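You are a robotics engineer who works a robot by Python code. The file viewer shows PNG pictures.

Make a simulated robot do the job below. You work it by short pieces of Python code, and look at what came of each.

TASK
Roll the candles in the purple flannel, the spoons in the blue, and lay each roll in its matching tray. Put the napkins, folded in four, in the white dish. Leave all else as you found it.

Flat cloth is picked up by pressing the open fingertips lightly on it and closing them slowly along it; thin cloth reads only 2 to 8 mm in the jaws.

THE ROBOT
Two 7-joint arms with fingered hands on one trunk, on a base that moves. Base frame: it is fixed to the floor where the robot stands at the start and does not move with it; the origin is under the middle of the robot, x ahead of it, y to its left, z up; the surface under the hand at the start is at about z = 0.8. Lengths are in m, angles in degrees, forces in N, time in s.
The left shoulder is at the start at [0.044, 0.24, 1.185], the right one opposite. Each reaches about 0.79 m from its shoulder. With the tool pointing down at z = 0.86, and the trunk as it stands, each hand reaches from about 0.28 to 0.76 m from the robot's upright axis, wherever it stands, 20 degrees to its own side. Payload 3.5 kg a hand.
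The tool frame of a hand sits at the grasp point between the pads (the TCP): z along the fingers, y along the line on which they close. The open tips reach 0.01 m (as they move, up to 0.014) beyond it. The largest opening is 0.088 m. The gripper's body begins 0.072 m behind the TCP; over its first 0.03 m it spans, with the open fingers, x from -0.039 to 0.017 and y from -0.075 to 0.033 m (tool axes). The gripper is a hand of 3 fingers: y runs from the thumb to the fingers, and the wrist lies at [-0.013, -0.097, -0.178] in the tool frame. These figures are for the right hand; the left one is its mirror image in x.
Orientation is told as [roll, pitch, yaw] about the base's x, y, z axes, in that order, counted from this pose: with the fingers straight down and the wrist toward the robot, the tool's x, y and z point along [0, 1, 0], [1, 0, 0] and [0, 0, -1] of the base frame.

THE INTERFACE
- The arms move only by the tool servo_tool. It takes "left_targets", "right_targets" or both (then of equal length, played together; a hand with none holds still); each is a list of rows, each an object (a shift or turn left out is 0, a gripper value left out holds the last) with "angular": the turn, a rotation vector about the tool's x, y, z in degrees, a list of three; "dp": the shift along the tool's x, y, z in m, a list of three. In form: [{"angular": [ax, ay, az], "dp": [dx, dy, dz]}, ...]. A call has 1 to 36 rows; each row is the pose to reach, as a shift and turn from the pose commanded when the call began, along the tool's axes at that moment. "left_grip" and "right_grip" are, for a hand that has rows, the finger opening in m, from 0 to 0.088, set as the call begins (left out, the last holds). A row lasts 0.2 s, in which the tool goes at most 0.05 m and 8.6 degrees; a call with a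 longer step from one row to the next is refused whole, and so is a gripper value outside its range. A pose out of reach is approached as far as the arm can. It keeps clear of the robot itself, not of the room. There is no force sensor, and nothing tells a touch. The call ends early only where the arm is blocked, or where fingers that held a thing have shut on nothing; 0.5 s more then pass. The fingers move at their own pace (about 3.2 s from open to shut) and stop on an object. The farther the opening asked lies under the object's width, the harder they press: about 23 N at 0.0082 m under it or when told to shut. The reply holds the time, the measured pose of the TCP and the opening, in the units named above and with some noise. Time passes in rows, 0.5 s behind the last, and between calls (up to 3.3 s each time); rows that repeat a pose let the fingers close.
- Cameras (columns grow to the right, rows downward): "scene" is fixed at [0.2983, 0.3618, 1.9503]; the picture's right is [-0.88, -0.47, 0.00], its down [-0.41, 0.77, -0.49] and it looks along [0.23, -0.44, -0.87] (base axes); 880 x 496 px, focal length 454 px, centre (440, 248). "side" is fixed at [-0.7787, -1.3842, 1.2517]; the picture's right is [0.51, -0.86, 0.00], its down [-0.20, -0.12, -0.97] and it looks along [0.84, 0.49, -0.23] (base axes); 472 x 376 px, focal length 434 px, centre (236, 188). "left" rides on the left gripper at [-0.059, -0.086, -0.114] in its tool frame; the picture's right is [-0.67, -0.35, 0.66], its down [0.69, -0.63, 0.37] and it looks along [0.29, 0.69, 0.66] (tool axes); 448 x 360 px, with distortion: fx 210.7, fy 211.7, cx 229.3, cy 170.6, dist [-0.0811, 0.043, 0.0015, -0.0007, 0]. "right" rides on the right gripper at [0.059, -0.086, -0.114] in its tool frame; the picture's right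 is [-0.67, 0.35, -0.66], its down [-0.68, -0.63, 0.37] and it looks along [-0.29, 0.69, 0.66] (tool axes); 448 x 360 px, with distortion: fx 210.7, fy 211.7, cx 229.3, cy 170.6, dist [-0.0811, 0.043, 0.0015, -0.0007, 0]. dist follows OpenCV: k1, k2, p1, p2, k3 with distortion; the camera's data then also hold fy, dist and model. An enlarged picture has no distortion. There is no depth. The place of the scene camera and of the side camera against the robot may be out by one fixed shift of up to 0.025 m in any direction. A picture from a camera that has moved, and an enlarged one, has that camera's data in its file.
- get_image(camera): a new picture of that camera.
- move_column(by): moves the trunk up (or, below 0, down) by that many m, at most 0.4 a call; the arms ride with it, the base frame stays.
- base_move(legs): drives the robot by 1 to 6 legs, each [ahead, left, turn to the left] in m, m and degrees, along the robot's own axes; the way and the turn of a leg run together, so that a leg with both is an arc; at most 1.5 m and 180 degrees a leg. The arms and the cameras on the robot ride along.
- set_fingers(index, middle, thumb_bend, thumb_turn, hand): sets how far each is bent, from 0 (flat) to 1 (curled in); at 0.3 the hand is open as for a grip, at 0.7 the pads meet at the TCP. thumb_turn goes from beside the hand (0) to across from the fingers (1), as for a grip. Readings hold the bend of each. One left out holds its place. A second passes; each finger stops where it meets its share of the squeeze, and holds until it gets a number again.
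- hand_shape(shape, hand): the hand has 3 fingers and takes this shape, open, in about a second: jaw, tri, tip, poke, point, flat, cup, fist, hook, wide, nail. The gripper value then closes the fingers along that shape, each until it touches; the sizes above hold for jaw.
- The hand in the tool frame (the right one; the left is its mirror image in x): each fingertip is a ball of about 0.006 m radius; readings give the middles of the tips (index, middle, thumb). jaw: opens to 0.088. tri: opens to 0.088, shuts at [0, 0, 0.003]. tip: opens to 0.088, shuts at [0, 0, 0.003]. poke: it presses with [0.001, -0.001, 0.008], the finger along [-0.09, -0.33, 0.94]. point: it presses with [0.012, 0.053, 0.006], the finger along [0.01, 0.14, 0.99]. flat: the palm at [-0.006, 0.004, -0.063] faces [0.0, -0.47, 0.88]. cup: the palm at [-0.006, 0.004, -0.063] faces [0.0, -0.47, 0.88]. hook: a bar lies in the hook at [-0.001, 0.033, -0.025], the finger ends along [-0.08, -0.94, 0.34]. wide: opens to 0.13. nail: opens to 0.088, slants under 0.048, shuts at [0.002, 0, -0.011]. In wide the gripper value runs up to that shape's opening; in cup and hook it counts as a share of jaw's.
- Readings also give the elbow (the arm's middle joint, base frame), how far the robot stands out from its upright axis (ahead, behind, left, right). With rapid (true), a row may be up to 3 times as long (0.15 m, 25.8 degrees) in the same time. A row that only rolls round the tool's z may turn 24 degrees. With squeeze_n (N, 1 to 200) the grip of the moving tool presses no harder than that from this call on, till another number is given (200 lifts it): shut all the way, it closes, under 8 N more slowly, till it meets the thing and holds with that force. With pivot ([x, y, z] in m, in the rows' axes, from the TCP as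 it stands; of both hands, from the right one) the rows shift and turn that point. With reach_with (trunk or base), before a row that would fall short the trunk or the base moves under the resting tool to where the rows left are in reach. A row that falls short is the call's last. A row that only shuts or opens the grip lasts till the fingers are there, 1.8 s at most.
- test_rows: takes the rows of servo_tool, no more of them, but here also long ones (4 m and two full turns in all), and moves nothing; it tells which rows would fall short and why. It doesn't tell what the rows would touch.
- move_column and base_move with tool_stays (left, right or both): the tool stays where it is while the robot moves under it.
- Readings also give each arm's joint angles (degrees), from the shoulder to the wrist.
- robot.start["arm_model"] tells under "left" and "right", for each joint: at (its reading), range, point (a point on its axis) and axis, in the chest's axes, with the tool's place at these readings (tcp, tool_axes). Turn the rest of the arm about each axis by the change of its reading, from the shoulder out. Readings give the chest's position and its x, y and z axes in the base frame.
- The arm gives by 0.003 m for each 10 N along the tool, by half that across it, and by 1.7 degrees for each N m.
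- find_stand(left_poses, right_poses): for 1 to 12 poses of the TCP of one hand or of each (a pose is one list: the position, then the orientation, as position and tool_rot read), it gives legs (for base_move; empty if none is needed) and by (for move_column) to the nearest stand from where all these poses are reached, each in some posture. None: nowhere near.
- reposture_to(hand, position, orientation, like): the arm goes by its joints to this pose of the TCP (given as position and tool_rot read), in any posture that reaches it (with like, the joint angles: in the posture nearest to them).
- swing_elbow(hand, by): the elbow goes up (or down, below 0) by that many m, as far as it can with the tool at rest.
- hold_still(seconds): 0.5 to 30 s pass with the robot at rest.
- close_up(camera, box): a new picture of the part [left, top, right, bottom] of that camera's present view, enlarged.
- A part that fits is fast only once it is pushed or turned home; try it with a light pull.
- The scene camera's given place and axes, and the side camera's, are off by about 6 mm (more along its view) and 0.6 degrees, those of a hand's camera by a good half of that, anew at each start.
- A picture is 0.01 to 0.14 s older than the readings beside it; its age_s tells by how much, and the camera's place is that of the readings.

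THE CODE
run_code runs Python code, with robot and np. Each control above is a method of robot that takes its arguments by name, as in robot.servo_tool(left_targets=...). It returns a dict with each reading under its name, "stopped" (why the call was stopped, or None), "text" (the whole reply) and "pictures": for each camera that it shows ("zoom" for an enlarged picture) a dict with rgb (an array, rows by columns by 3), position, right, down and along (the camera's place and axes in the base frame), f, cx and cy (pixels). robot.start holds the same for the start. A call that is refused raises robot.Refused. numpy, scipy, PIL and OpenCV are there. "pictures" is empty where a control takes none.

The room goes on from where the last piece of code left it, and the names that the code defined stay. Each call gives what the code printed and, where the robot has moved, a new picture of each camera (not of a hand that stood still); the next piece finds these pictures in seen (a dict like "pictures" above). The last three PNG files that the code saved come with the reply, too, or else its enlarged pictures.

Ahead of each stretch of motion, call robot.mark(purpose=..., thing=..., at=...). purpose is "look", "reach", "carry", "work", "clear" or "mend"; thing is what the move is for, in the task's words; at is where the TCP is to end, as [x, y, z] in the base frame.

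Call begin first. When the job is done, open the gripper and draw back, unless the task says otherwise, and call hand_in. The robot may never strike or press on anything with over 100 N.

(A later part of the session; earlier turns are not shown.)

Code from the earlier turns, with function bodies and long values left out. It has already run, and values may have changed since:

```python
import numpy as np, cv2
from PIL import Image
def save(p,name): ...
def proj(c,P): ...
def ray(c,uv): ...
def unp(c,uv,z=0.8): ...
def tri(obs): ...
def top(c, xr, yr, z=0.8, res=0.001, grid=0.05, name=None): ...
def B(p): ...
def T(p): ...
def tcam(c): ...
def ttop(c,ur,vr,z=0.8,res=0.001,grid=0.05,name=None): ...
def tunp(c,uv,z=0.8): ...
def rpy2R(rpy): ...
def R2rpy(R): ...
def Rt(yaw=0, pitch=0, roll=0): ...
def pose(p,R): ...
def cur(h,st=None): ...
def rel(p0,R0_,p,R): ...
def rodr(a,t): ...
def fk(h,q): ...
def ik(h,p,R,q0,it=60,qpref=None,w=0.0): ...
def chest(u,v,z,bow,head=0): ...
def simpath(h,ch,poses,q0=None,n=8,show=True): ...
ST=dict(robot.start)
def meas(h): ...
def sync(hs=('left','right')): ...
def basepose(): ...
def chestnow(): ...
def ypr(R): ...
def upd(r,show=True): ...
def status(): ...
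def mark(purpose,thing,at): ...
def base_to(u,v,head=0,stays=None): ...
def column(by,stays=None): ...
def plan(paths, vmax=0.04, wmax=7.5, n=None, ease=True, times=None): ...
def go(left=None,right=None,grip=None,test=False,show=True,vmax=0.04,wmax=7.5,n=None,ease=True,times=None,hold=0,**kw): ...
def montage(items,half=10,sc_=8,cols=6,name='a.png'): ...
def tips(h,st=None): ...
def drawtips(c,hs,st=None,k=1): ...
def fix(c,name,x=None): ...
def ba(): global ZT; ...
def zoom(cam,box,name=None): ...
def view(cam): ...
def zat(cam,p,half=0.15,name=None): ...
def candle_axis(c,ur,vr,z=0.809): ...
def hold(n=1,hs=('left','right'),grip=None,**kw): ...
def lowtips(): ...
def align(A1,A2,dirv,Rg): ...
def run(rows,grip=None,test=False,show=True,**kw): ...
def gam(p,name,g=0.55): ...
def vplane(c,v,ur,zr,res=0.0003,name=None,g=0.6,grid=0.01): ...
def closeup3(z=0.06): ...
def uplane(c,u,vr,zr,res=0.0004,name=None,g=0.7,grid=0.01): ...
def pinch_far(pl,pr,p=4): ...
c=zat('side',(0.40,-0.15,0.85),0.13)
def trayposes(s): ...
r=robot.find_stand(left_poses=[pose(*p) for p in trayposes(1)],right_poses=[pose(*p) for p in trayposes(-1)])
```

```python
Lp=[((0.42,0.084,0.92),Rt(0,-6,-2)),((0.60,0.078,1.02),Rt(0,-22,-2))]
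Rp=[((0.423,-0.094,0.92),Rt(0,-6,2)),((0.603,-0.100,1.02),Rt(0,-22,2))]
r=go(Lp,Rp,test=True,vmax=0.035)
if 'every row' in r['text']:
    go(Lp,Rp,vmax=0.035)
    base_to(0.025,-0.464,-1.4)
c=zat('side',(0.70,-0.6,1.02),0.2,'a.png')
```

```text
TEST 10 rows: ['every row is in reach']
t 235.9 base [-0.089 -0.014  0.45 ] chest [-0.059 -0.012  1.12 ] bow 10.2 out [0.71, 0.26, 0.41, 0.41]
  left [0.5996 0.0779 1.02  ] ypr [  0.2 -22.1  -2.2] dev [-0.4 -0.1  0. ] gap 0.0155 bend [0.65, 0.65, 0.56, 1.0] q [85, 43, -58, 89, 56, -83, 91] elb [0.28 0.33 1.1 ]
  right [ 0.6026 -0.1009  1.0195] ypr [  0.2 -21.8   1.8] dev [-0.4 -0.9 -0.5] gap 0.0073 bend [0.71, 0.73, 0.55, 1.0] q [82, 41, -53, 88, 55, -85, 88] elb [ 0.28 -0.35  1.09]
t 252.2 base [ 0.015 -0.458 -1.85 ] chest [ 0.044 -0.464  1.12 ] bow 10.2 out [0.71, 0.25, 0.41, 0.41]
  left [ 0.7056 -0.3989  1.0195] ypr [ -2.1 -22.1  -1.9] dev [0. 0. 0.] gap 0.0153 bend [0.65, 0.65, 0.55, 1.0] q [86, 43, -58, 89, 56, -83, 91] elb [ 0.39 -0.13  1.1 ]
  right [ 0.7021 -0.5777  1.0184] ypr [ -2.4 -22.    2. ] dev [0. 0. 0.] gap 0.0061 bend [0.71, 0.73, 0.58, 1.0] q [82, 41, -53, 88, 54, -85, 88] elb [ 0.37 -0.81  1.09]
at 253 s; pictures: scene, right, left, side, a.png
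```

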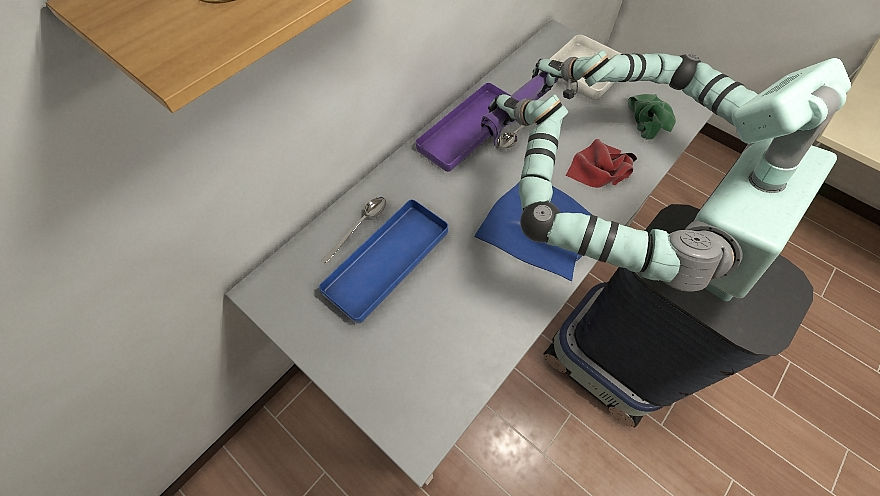

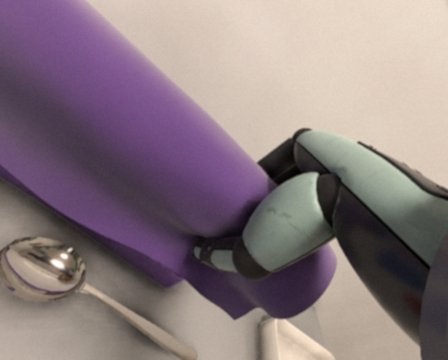

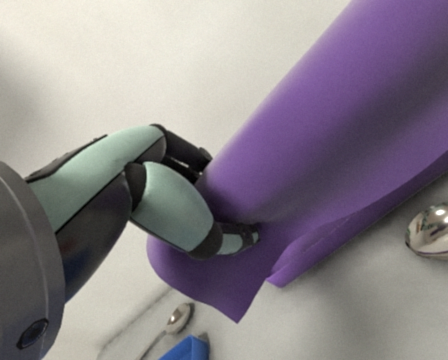

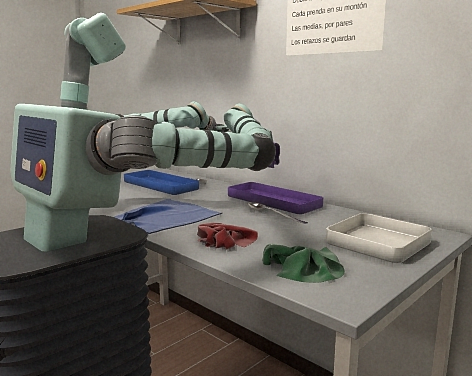

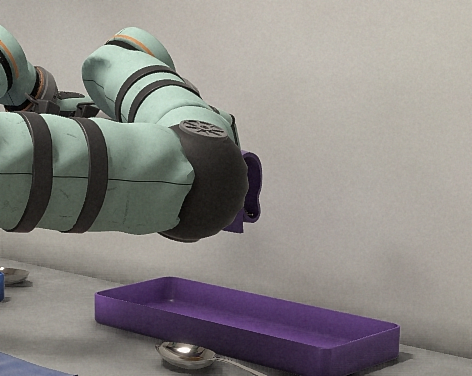

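```python
column(-0.115)
def tp(u,z,p): 
    return [((u+s*0.089*np.sin(np.radians(1.4)),-0.484+s*0.0893,z),Rt(-2.0,p,-2*s)) for s in (1,-1)]
W=[tp(0.83,0.905,-26),tp(0.888,0.885,-28),tp(0.891,0.86,-27)]
W2=[tp(0.889,0.842,-26),tp(0.872,0.830,-22)]
go([w[0] for w in W+W2],[w[1] for w in W+W2],test=True,vmax=0.03)
c=zat('scene',(0.75,-0.49,0.88),0.25); im=c['rgb'].copy()
for h in ('left','right'):
    for t in tips(h): 
        x,y=proj(c,t); cv2.circle(im,(int(x),int(y)),4,(255,255,0),1)
Image.fromarray(im).save('a.png')
c=zat('side',(0.75,-0.6,0.88),0.16,'b.png')
```

```text
STOPPED: the arm was blocked; the commanded pose is now the measured one
t 254.9 base [ 0.015 -0.458 -1.85 ] chest [ 0.094 -0.462  0.995] bow 20.3 out [0.71, 0.25, 0.38, 0.37]
  left [ 0.7044 -0.3967  0.9033] ypr [ -2.3 -21.5  -2.3] dev [0. 0. 0.] gap 0.0153 bend [0.65, 0.66, 0.55, 1.0] q [78, 33, -29, 102, 53, -109, 84] elb [ 0.43 -0.16  0.88]
  right [ 0.7035 -0.5767  0.9045] ypr [ -2.2 -21.9   2. ] dev [0. 0. 0.] gap 0.0061 bend [0.71, 0.73, 0.59, 1.0] q [76, 30, -25, 101, 50, -110, 80] elb [ 0.41 -0.78  0.87]
TEST 10 rows: ['every row is in reach']
at 258 s; pictures: scene, right, left, side, a.png, b.png
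```

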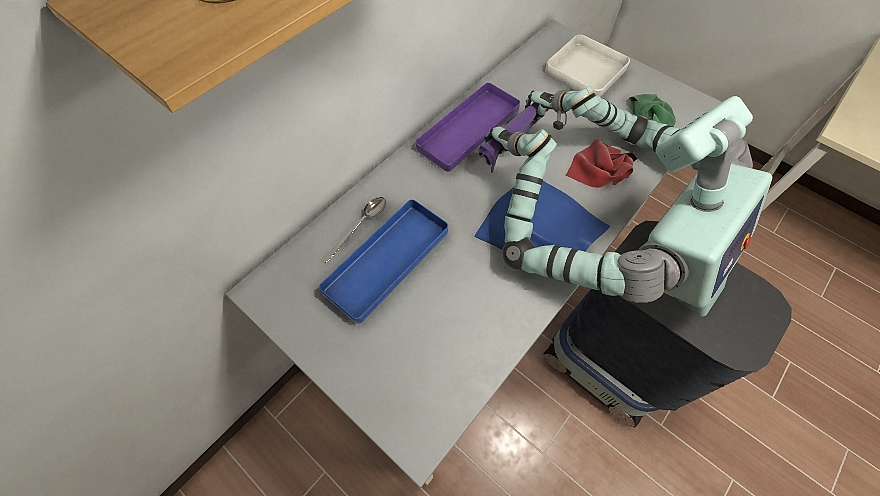

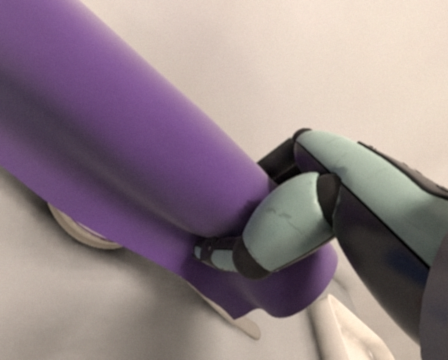

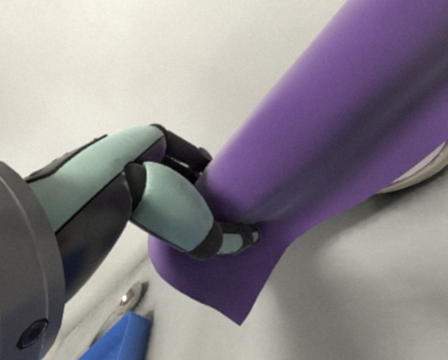

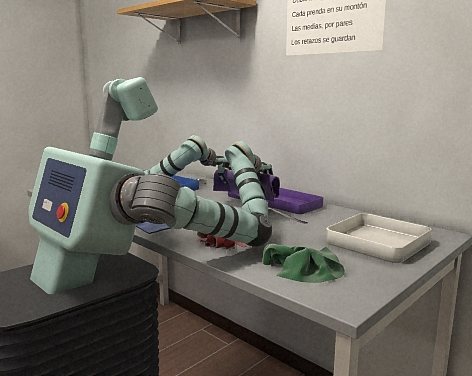

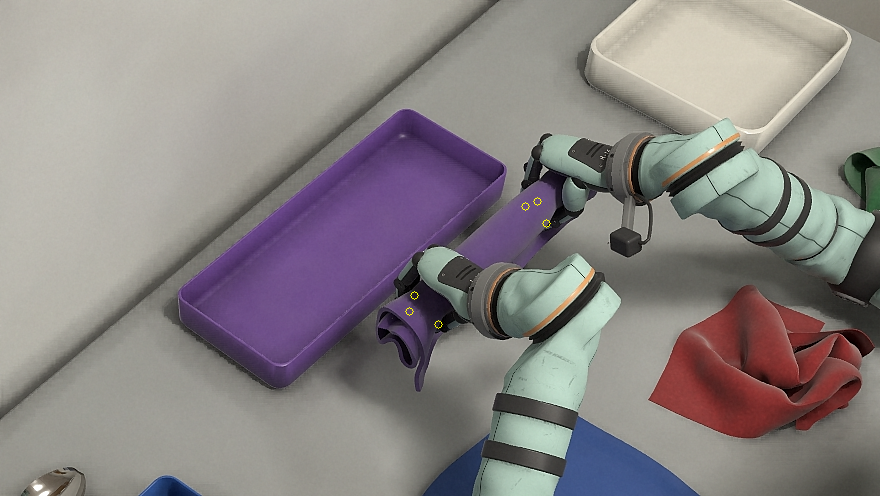

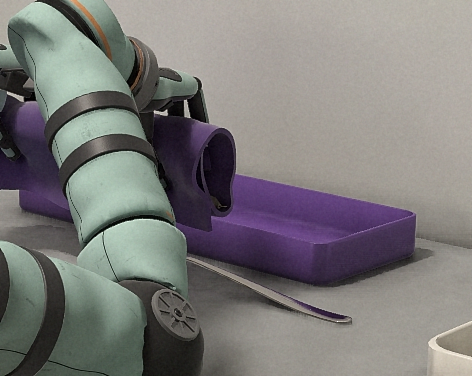

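```python
for i,h in enumerate(('left','right')):
    simpath(h,chestnow(),[tp(0.73,0.915,-22)[i],tp(0.78,0.915,-24)[i]]+[w[i] for w in W+W2],ST[h+'_joint angles'])
c=zat('side',(0.42,-0.78,0.85),0.15); gam(c,'a.png',0.6)
c=zat('scene',(0.42,-0.72,0.85),0.22); gam(c,'b.png',0.7)
c=zat('scene',(0.42,-0.2,0.85),0.22); gam(c,'c.png',0.7)
```

```text
left [ 0.732 -0.395  0.915] q [  82.   33.  -29.   94.   51. -103.   80.] err 0.000 0.0 worst 0.000 elbow [ 0.44 -0.17  0.89] wrist [ 0.58 -0.37  1.04]
left [ 0.782 -0.395  0.915] q [ 86.  32. -32.  81.  45. -89.  72.] err 0.000 0.0 worst 0.000 elbow [ 0.45 -0.18  0.91] wrist [ 0.62 -0.37  1.04]
left [ 0.832 -0.395  0.905] q [ 90.  30. -35.  65.  40. -74.  65.] err 0.000 0.0 worst 0.000 elbow [ 0.46 -0.2   0.93] wrist [ 0.67 -0.37  1.02]
left [ 0.89  -0.395  0.885] q [ 99.  23. -39.  37.  35. -51.  54.] err 0.000 0.0 worst 0.000 elbow [ 0.46 -0.25  0.96] wrist [ 0.72 -0.37  1.  ]
left [ 0.893 -0.395  0.86 ] q [ 99.  21. -40.  31.  35. -46.  52.] err 0.000 0.0 worst 0.000 elbow [ 0.46 -0.26  0.96] wrist [ 0.73 -0.37  0.97]
left [ 0.891 -0.395  0.842] q [ 98.  20. -40.  30.  34. -45.  52.] err 0.000 0.0 worst 0.000 elbow [ 0.46 -0.26  0.95] wrist [ 0.73 -0.37  0.96]
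left [ 0.874 -0.395  0.83 ] q [ 95.  22. -39.  38.  38. -54.  54.] err 0.000 0.0 worst 0.000 elbow [ 0.46 -0.25  0.94] wrist [ 0.72 -0.37  0.96]
right [ 0.728 -0.573  0.915] q [  80.   30.  -26.   94.   48. -104.   77.] err 0.000 0.0 worst 0.000 elbow [ 0.42 -0.77  0.88] wrist [ 0.57 -0.59  1.04]
right [ 0.778 -0.573  0.915] q [ 85.  29. -28.  80.  43. -90.  70.] err 0.000 0.0 worst 0.000 elbow [ 0.43 -0.76  0.9 ] wrist [ 0.62 -0.59  1.04]
right [ 0.828 -0.573  0.905] q [ 90.  27. -32.  64.  37. -74.  63.] err 0.000 0.0 worst 0.000 elbow [ 0.44 -0.74  0.92] wrist [ 0.66 -0.59  1.02]
right [ 0.886 -0.573  0.885] q [100.  20. -37.  33.  32. -50.  53.] err 0.000 0.0 worst 0.000 elbow [ 0.45 -0.68  0.96] wrist [ 0.72 -0.59  1.  ]
right [ 0.889 -0.573  0.86 ] q [100.  18. -38.  27.  32. -45.  51.] err 0.000 0.0 worst 0.000 elbow [ 0.45 -0.67  0.96] wrist [ 0.72 -0.59  0.97]
right [ 0.887 -0.573  0.842] q [100.  17. -38.  25.  32. -43.  50.] err 0.000 0.0 worst 0.000 elbow [ 0.45 -0.67  0.96] wrist [ 0.72 -0.59  0.96]
right [ 0.87  -0.573  0.83 ] q [ 96.  19. -36.  35.  35. -53.  53.] err 0.000 0.0 worst 0.000 elbow [ 0.44 -0.69  0.94] wrist [ 0.71 -0.59  0.96]
at 266 s; pictures: a.png, b.png, c.png
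```

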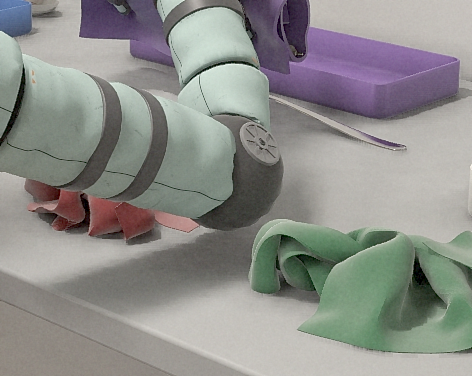

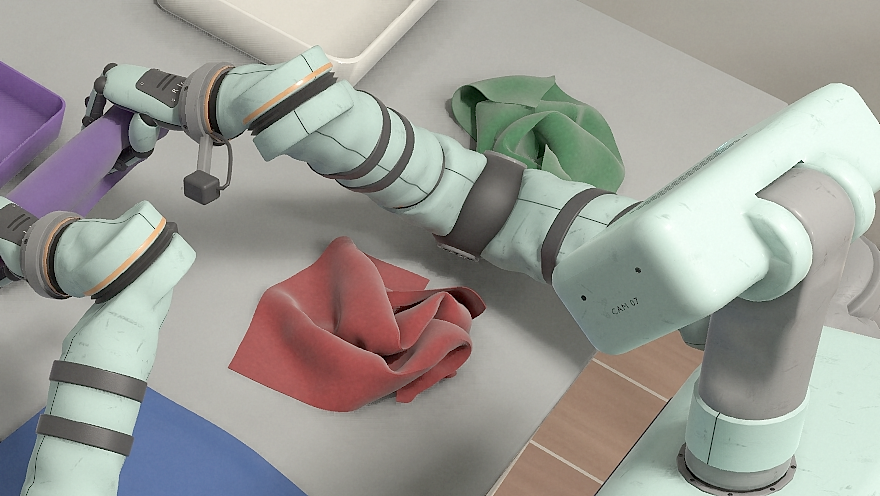

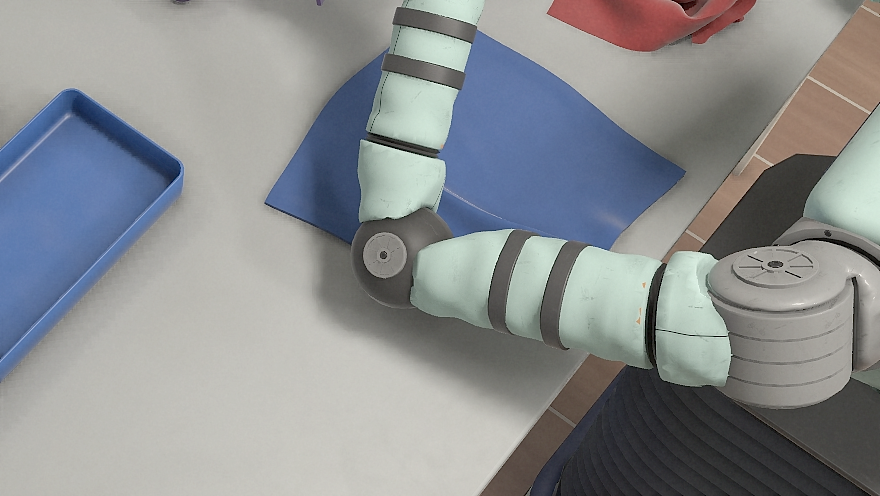

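```python
mark('carry','candle roll',(0.872,-0.484,0.83))
W=[tp(0.76,0.917,-23),tp(0.83,0.908,-26),tp(0.885,0.887,-28),tp(0.890,0.862,-27)]
go([w[0] for w in W],[w[1] for w in W],vmax=0.03)
c=zat('scene',(0.85,-0.49,0.85),0.22,'a.png')
c=zat('side',(0.86,-0.63,0.86),0.11); vplane(c,-0.64,(0.76,0.98),(0.79,0.93),0.0003,'b.png')
c=zat('scene',(0.86,-0.33,0.85),0.09); vplane(c,-0.33,(0.76,0.98),(0.79,0.93),0.0003,'c.png')
```

```text
t 268.8 base [ 0.015 -0.458 -1.85 ] chest [ 0.096 -0.463  0.995] bow 20.5 out [0.9, 0.25, 0.3, 0.3]
  left [ 0.8956 -0.3951  0.8605] ypr [ -2.1 -27.3  -1.9] dev [ 3.4 -0.4 -1.5] gap 0.0153 bend [0.65, 0.65, 0.6, 1.0] q [98, 21, -38, 34, 33, -48, 52] elb [ 0.46 -0.26  0.95]
  right [ 0.8915 -0.5743  0.8604] ypr [ -1.8 -26.8   2.1] dev [ 3.6 -1.  -1.6] gap 0.0061 bend [0.71, 0.73, 0.58, 1.0] q [100, 18, -35, 28, 31, -46, 50] elb [ 0.45 -0.67  0.96]
at 269 s; pictures: scene, right, left, side, a.png, b.png, c.png
```

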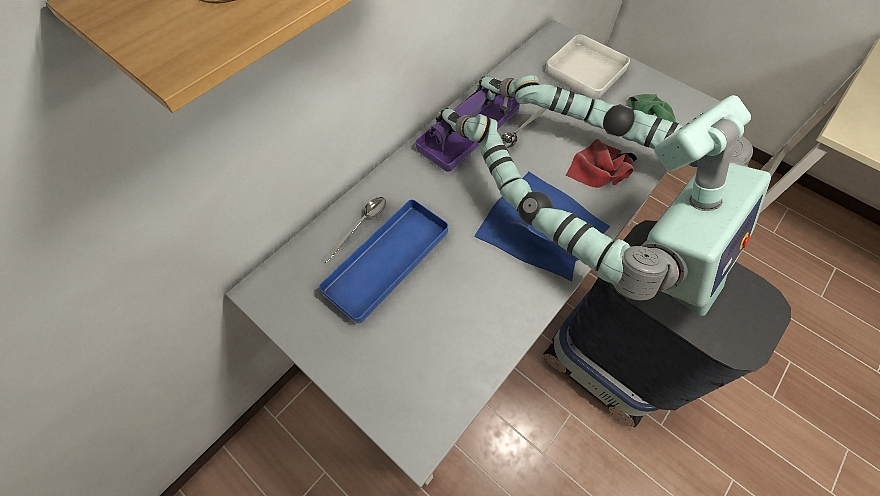

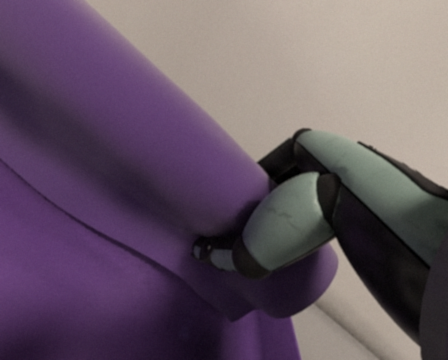

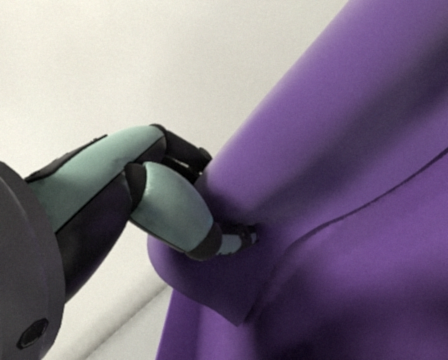

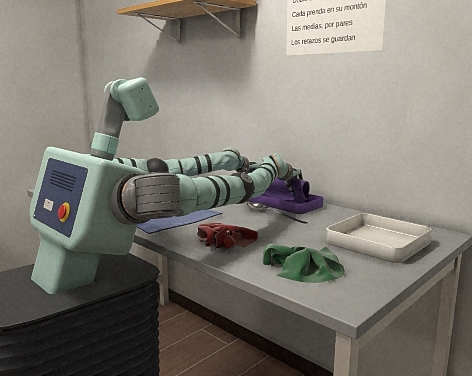

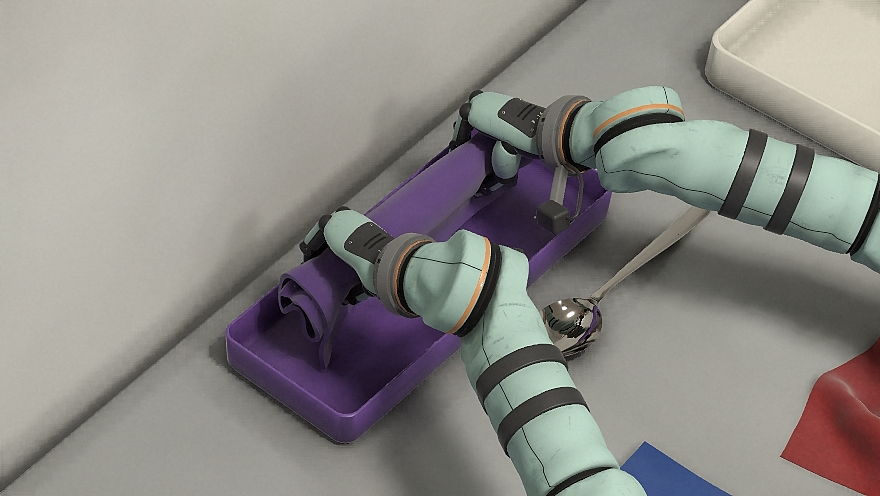

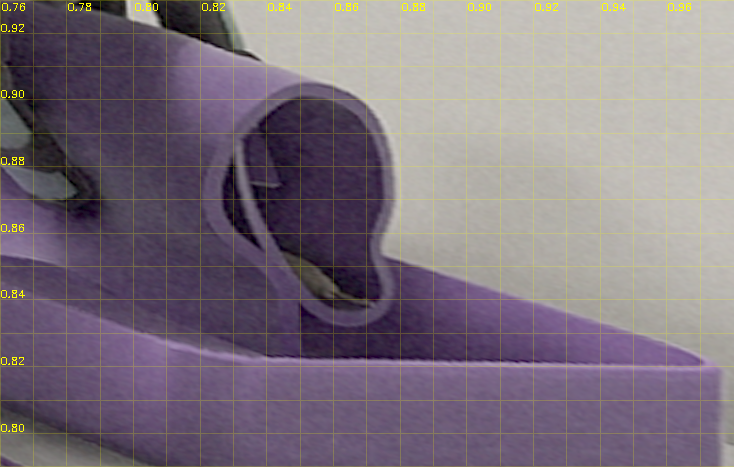

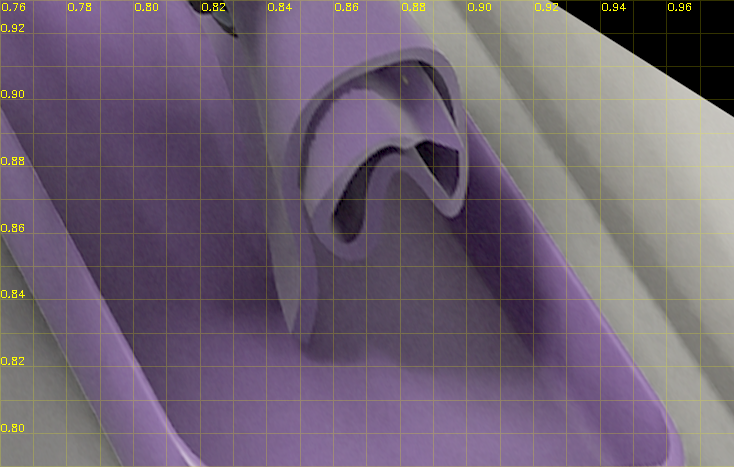

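```python
W=[tp(0.892,0.846,-26),tp(0.886,0.836,-23),tp(0.877,0.828,-20)]
r=go([w[0] for w in W],[w[1] for w in W],vmax=0.01,test=True)
go([w[0] for w in W],[w[1] for w in W],vmax=0.01); lowtips()
c=zat('scene',(0.85,-0.49,0.85),0.22,'a.png')
c=zat('side',(0.86,-0.63,0.86),0.11); vplane(c,-0.635,(0.76,0.98),(0.79,0.93),0.0003,'b.png')
c=zat('scene',(0.86,-0.33,0.85),0.09); vplane(c,-0.33,(0.76,0.98),(0.79,0.93),0.0003,'c.png')
```

```text
TEST 5 rows: ['every row is in reach']
t 270.2 base [ 0.015 -0.458 -1.85 ] chest [ 0.095 -0.463  0.995] bow 20.4 out [0.89, 0.25, 0.3, 0.3]
  left [ 0.8823 -0.3952  0.8261] ypr [ -2.3 -19.9  -1.8] dev [ 3.1 -0.5 -1.9] gap 0.0153 bend [0.65, 0.66, 0.6, 1.0] q [98, 19, -36, 28, 38, -51, 47] elb [ 0.46 -0.27  0.95]
  right [ 0.8784 -0.5743  0.8304] ypr [ -2.  -20.2   1.8] dev [ 3.6 -1.   2.4] gap 0.0059 bend [0.71, 0.73, 0.59, 1.0] q [100, 16, -33, 24, 35, -49, 46] elb [ 0.44 -0.66  0.96]
left [[0.8946, -0.3995, 0.8292], [0.8909, -0.3861, 0.821], [0.8624, -0.3933, 0.8169]]
right [[0.8802, -0.5685, 0.8286], [0.8743, -0.5841, 0.8268], [0.8547, -0.5727, 0.8194]]
at 270 s; pictures: scene, right, left, side, a.png, b.png, c.png
```

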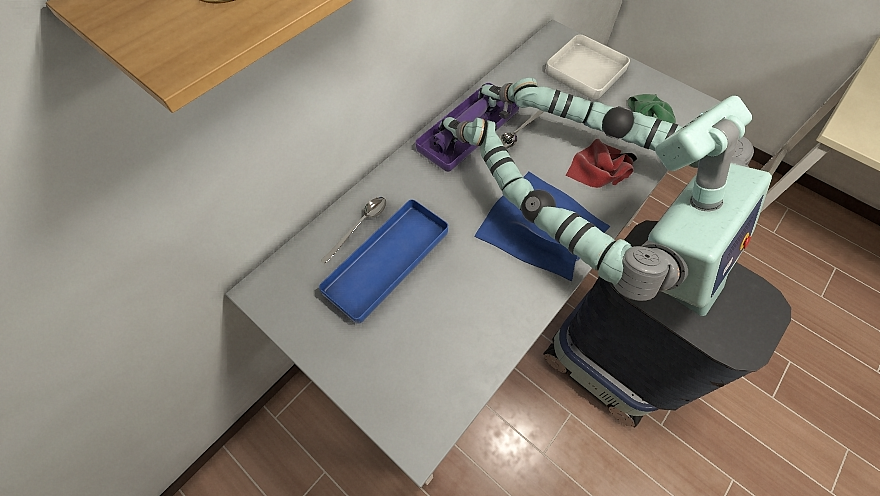

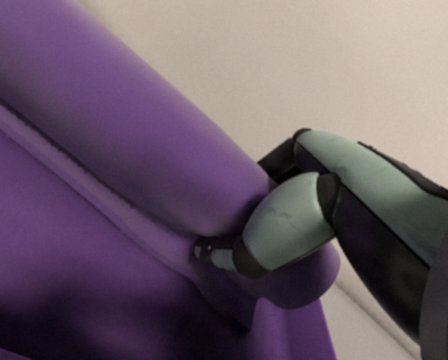

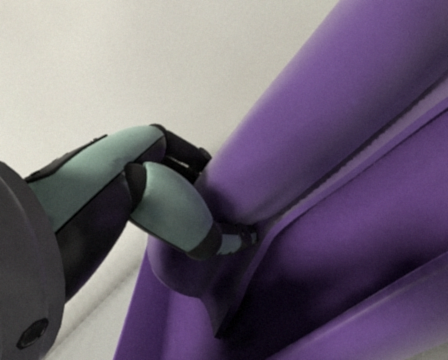

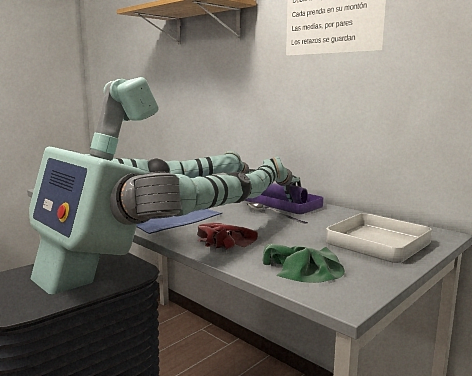

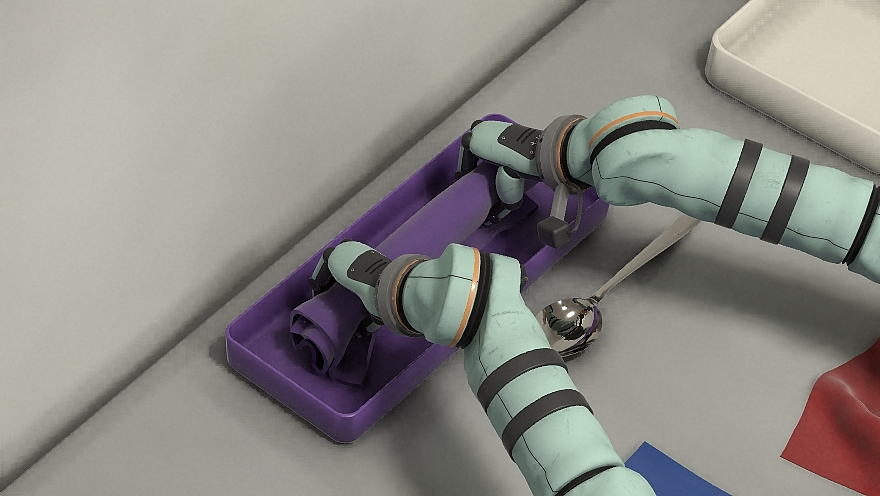

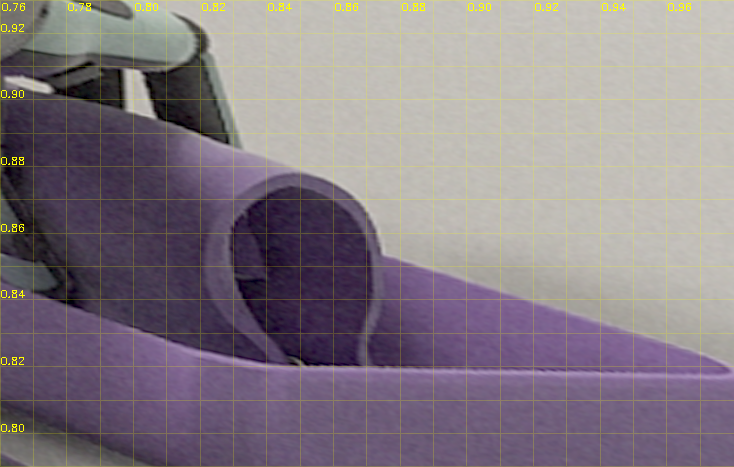

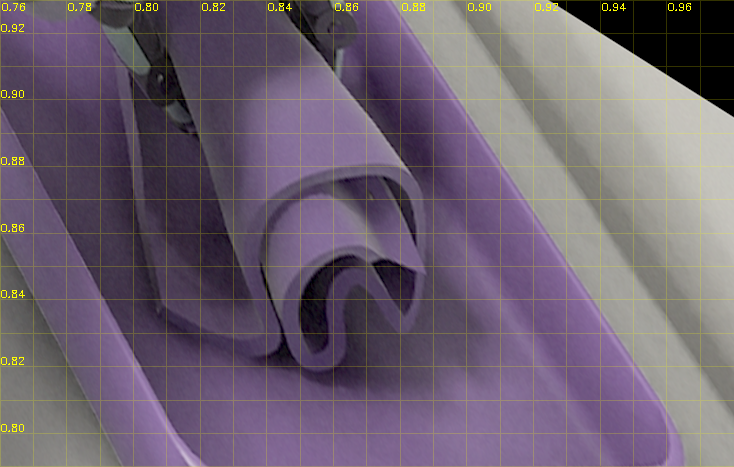

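```python
mark('mend','candle roll',(0.9,-0.484,0.864))
W=[tp(0.884,0.848,-28),tp(0.899,0.866,-38)]
r=go([w[0] for w in W],[w[1] for w in W],vmax=0.015,test=True)
go([w[0] for w in W],[w[1] for w in W],vmax=0.015); lowtips()
c=zat('scene',(0.85,-0.49,0.85),0.22,'a.png')
c=zat('side',(0.86,-0.63,0.86),0.11); vplane(c,-0.63,(0.76,0.98),(0.79,0.93),0.0003,'b.png')
c=zat('scene',(0.86,-0.33,0.85),0.09); vplane(c,-0.337,(0.76,0.98),(0.79,0.93),0.0003,'c.png')
```

```text
TEST 4 rows: ['every row is in reach']
t 272.1 base [ 0.015 -0.458 -1.85 ] chest [ 0.096 -0.463  0.995] bow 20.5 out [0.9, 0.25, 0.31, 0.31]
  left [ 0.9013 -0.3965  0.8649] ypr [ -2.1 -37.9  -1.8] dev [ 0.2 -1.8 -1.1] gap 0.0151 bend [0.65, 0.66, 0.6, 1.0] q [93, 24, -42, 42, 16, -42, 67] elb [ 0.46 -0.24  0.93]
  right [ 0.8967 -0.5757  0.8652] ypr [ -2.2 -37.9   2. ] dev [-0.1 -2.4 -0.8] gap 0.0061 bend [0.71, 0.73, 0.56, 1.0] q [94, 22, -40, 39, 14, -41, 66] elb [ 0.44 -0.7   0.93]
left [[0.9122, -0.4007, 0.8717], [0.9111, -0.3874, 0.8626], [0.8852, -0.3948, 0.85]]
right [[0.899, -0.5699, 0.864], [0.8939, -0.5855, 0.8606], [0.8774, -0.5742, 0.8475]]
at 277 s; pictures: scene, right, left, side, a.png, b.png, c.png
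```

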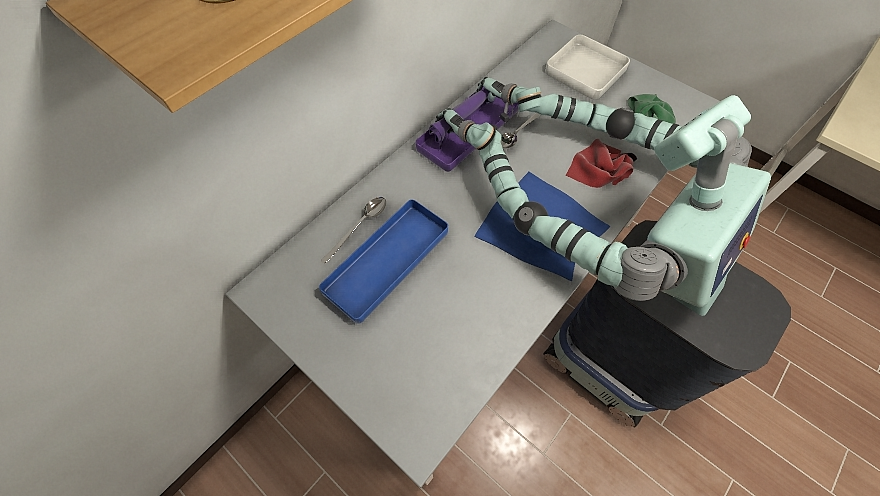

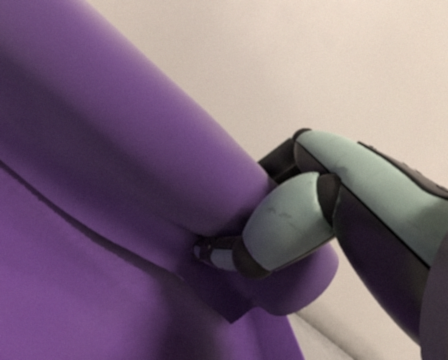

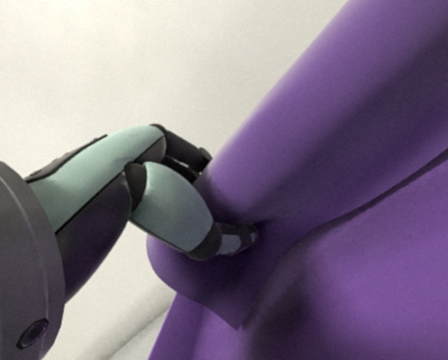

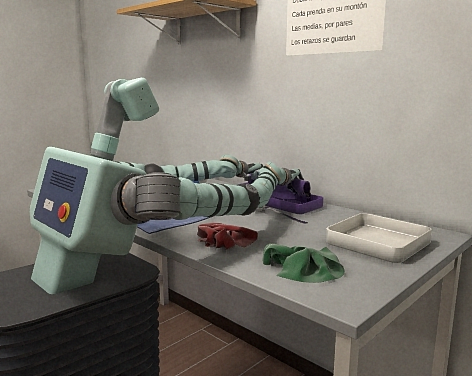

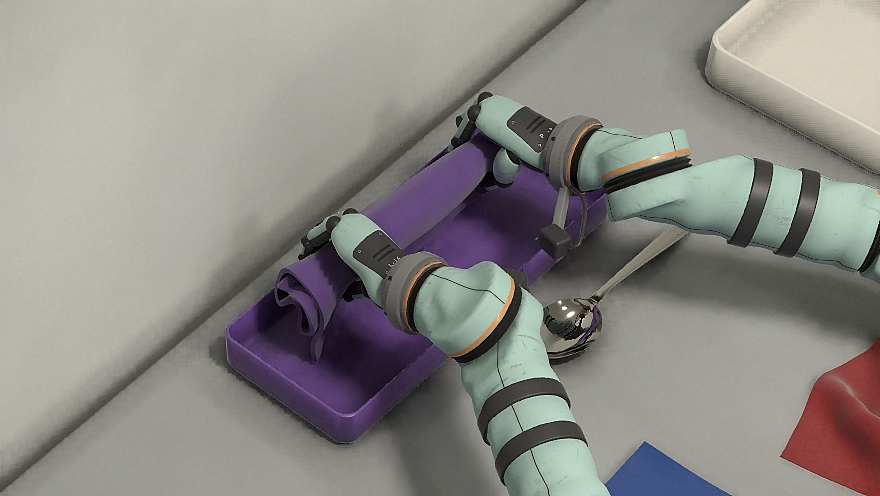

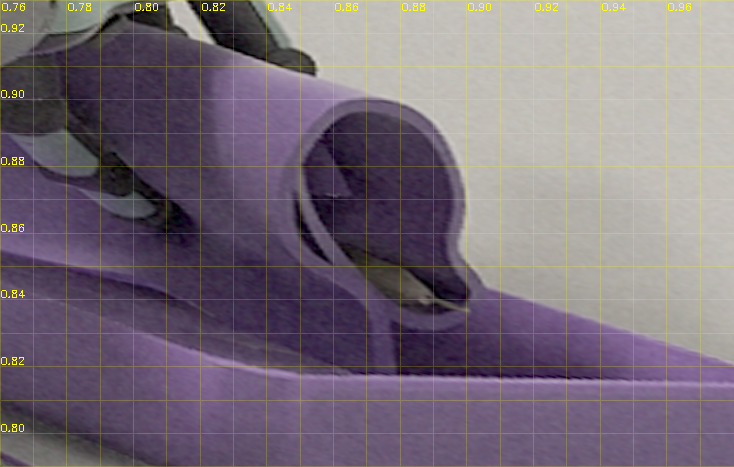

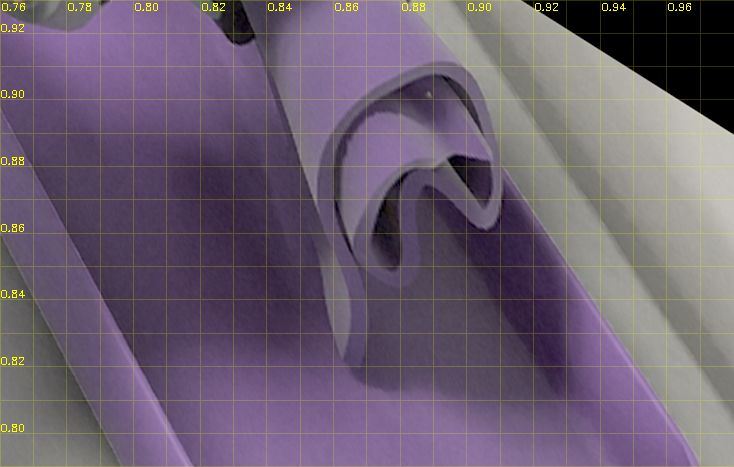

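```python
mark('carry','candle roll',(0.862,-0.484,0.836))
W=[tp(0.893,0.859,-38),tp(0.873,0.851,-38),tp(0.856,0.840,-36)]
go([w[0] for w in W],[w[1] for w in W],vmax=0.014); lowtips()
c=zat('scene',(0.85,-0.49,0.85),0.22,'a.png')
gam(view('right'),'b.png')
c=zat('scene',(0.86,-0.33,0.85),0.09); vplane(c,-0.337,(0.76,0.98),(0.79,0.93),0.0003,'c.png')
```

```text
t 279.7 base [ 0.015 -0.458 -1.85 ] chest [ 0.096 -0.463  0.995] bow 20.5 out [0.86, 0.25, 0.35, 0.34]
  left [ 0.8587 -0.3965  0.8388] ypr [ -2.1 -35.7  -2. ] dev [ 0.5 -1.8 -1.2] gap 0.0151 bend [0.65, 0.66, 0.6, 1.0] q [84, 27, -39, 62, 17, -55, 71] elb [ 0.44 -0.2   0.89]
  right [ 0.8545 -0.5758  0.8389] ypr [ -2.  -35.9   2. ] dev [ 0.6 -2.5 -1.1] gap 0.0061 bend [0.71, 0.73, 0.56, 1.0] q [84, 26, -37, 60, 16, -54, 70] elb [ 0.42 -0.74  0.89]
left [[0.8697, -0.4007, 0.8452], [0.8683, -0.3875, 0.8361], [0.842, -0.3947, 0.8245]]
right [[0.8567, -0.57, 0.8376], [0.8515, -0.5856, 0.8343], [0.8346, -0.5743, 0.8219]]
at 283 s; pictures: scene, right, left, side, a.png, b.png, c.png
```

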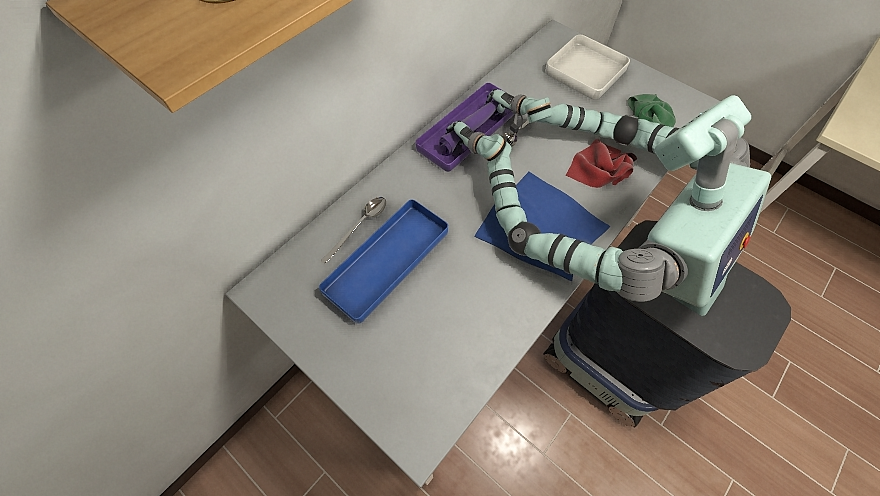

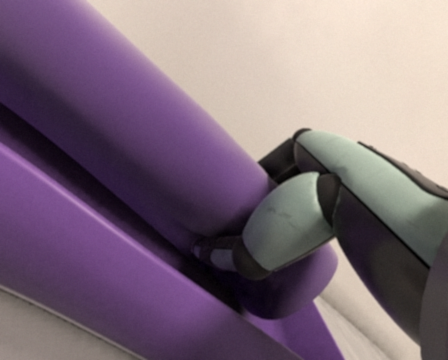

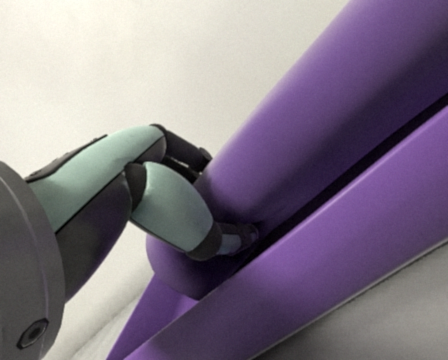

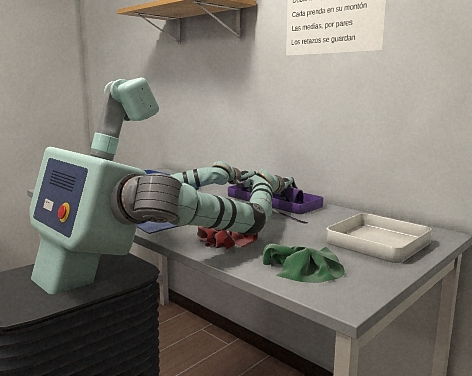

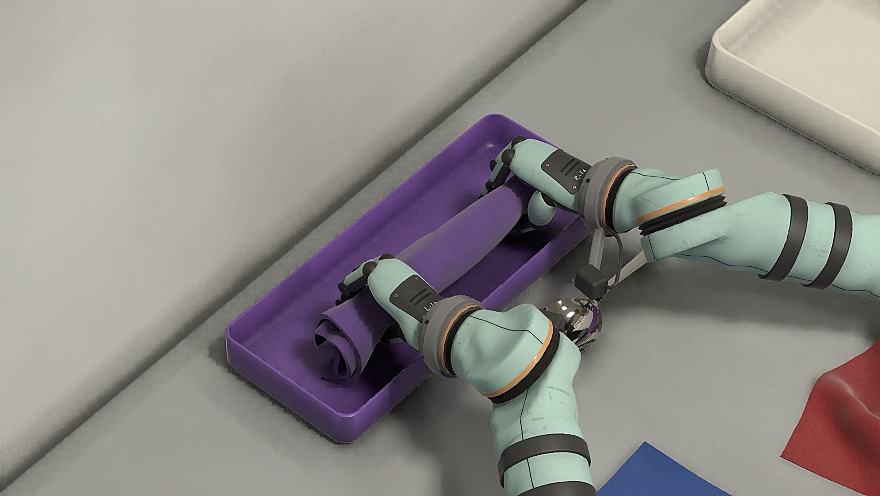

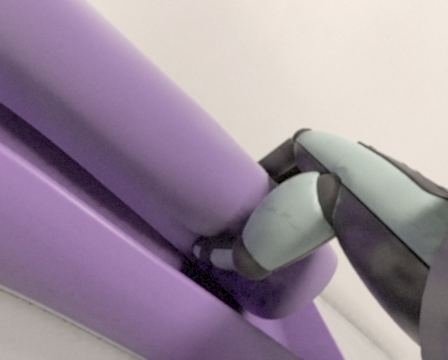

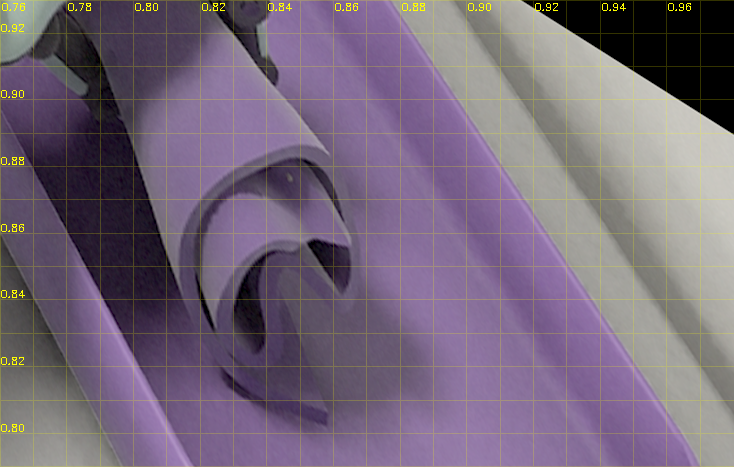

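```python
def tp2(u,zl,zr,p):
    a=tp(u,zl,p); b=tp(u,zr,p); return [a[0],b[1]]
W=[tp2(0.859,0.833,0.836,-33),tp2(0.872,0.828,0.834,-26),tp2(0.886,0.827,0.834,-21)]
r=go([w[0] for w in W],[w[1] for w in W],vmax=0.01,test=True)
go([w[0] for w in W],[w[1] for w in W],vmax=0.01); lowtips()
c=zat('scene',(0.85,-0.49,0.85),0.22,'a.png')
gam(view('right'),'b.png')
c=zat('scene',(0.86,-0.33,0.85),0.09); vplane(c,-0.337,(0.76,0.98),(0.79,0.93),0.0003,'c.png')
```

```text
TEST 5 rows: ['every row is in reach']
t 285.7 base [ 0.015 -0.458 -1.85 ] chest [ 0.096 -0.463  0.995] bow 20.5 out [0.9, 0.25, 0.3, 0.3]
  left [ 0.8919 -0.3973  0.826 ] ypr [ -2.4 -20.9  -2. ] dev [ 3.7 -2.6 -1. ] gap 0.0151 bend [0.65, 0.66, 0.6, 1.0] q [104, 14, -38, 12, 42, -41, 39] elb [ 0.46 -0.3   0.98]
  right [ 0.8854 -0.5759  0.8332] ypr [ -2.  -21.3   1.8] dev [ 1.5 -2.6 -0.8] gap 0.0059 bend [0.71, 0.73, 0.58, 1.0] q [104, 14, -36, 15, 38, -43, 42] elb [ 0.44 -0.65  0.98]
left [[0.9039, -0.4019, 0.8281], [0.9006, -0.3883, 0.821], [0.8735, -0.3949, 0.8167]]
right [[0.8872, -0.5701, 0.8315], [0.8811, -0.5851, 0.8297], [0.8618, -0.5743, 0.8218]]
at 286 s; pictures: scene, right, left, side, a.png, b.png, c.png
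```

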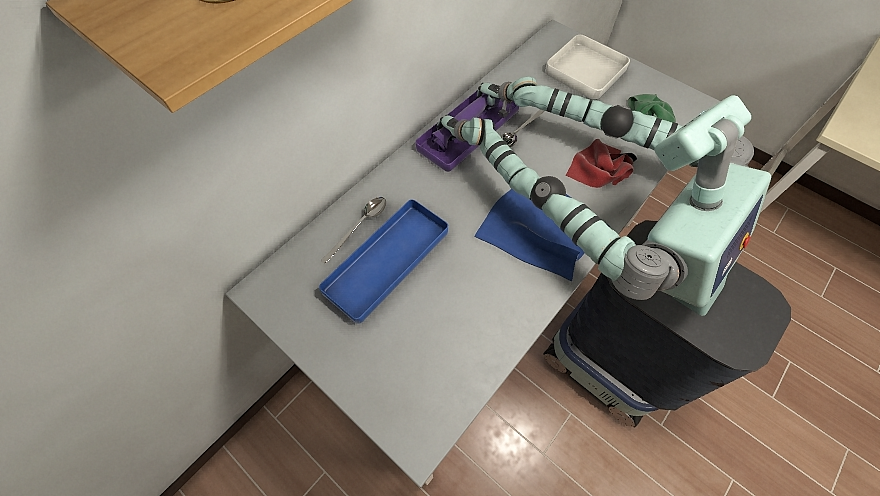

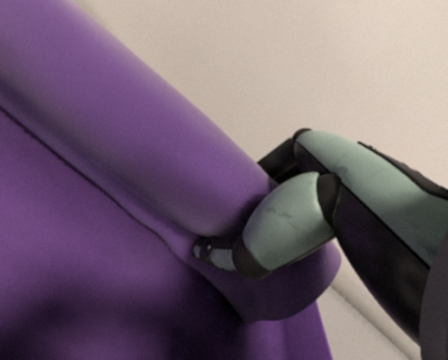

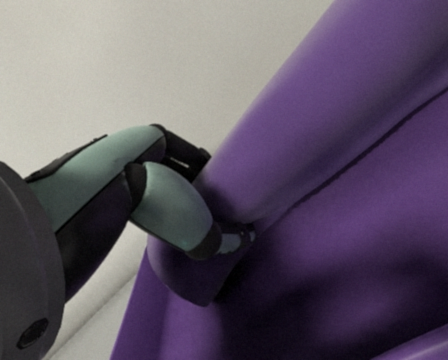

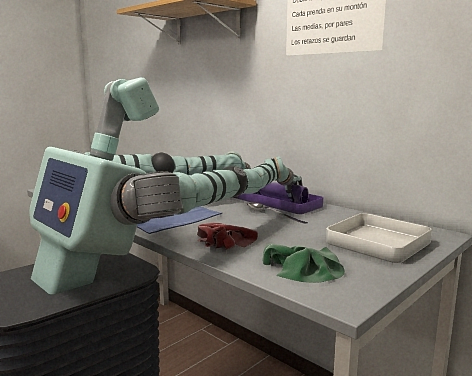

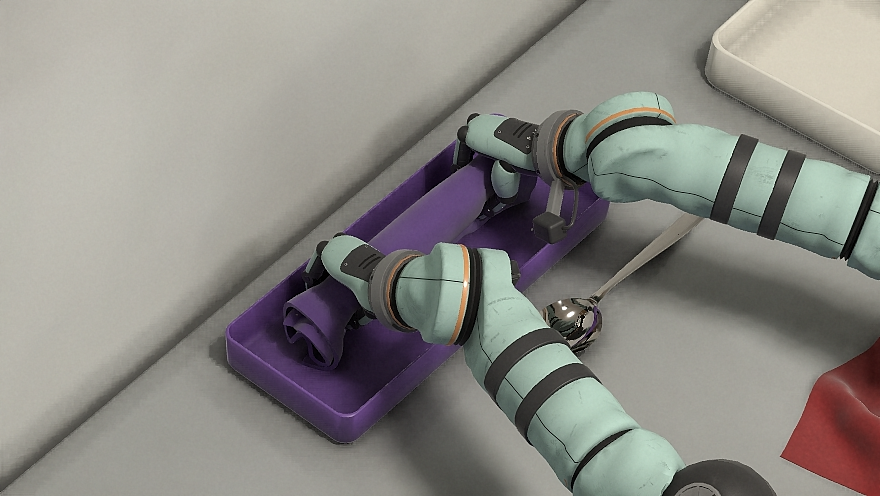

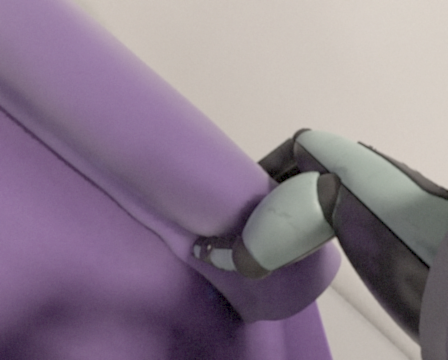

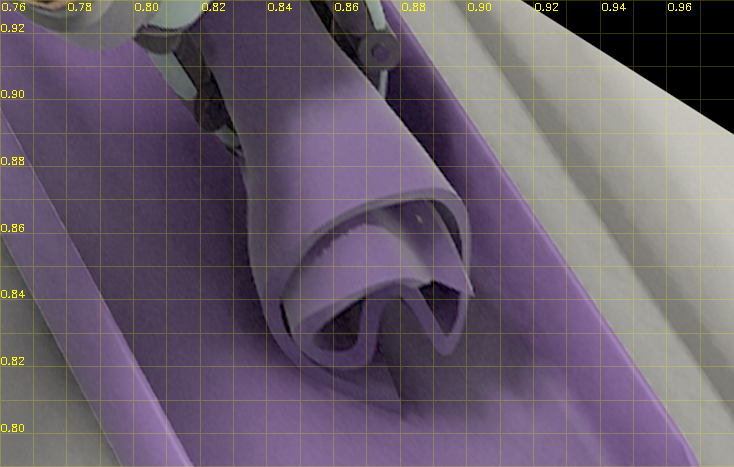

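```python
mark('clear','candle roll',(0.82,-0.484,0.92))
w=tp2(0.878,0.831,0.834,-21); go([w[0]],[w[1]],grip=0.04,n=2,ease=False,show=False)
w=tp2(0.868,0.834,0.835,-20); go([w[0]],[w[1]],grip=0.078,n=3,ease=False); lowtips()
c=zat('scene',(0.85,-0.49,0.85),0.22,'a.png')
gam(view('right'),'b.png')
c=zat('scene',(0.86,-0.33,0.85),0.09); vplane(c,-0.337,(0.76,0.98),(0.79,0.93),0.0003,'c.png')
```

```text
t 289.6 base [ 0.015 -0.458 -1.85 ] chest [ 0.096 -0.463  0.995] bow 20.4 out [0.91, 0.25, 0.31, 0.31]
  left [ 0.8709 -0.3962  0.8332] ypr [ -2.1 -19.9  -1.8] dev [ 0.8 -1.5 -0.8] gap 0.0798 bend [0.34, 0.35, 0.33, 0.98] q [96, 23, -41, 40, 42, -58, 55] elb [ 0.46 -0.24  0.94]
  right [ 0.8635 -0.5756  0.8339] ypr [ -2.  -20.4   1.6] dev [-2.3 -2.3 -1.1] gap 0.0775 bend [0.33, 0.35, 0.37, 0.98] q [95, 22, -40, 41, 40, -58, 56] elb [ 0.44 -0.7   0.94]
left [[0.9124, -0.4023, 0.8449], [0.9143, -0.39, 0.8452], [0.83, -0.395, 0.8152]]
right [[0.9078, -0.5723, 0.8463], [0.9064, -0.587, 0.8457], [0.8213, -0.5744, 0.8164]]
at 292 s; pictures: scene, right, left, side, a.png, b.png, c.png
```

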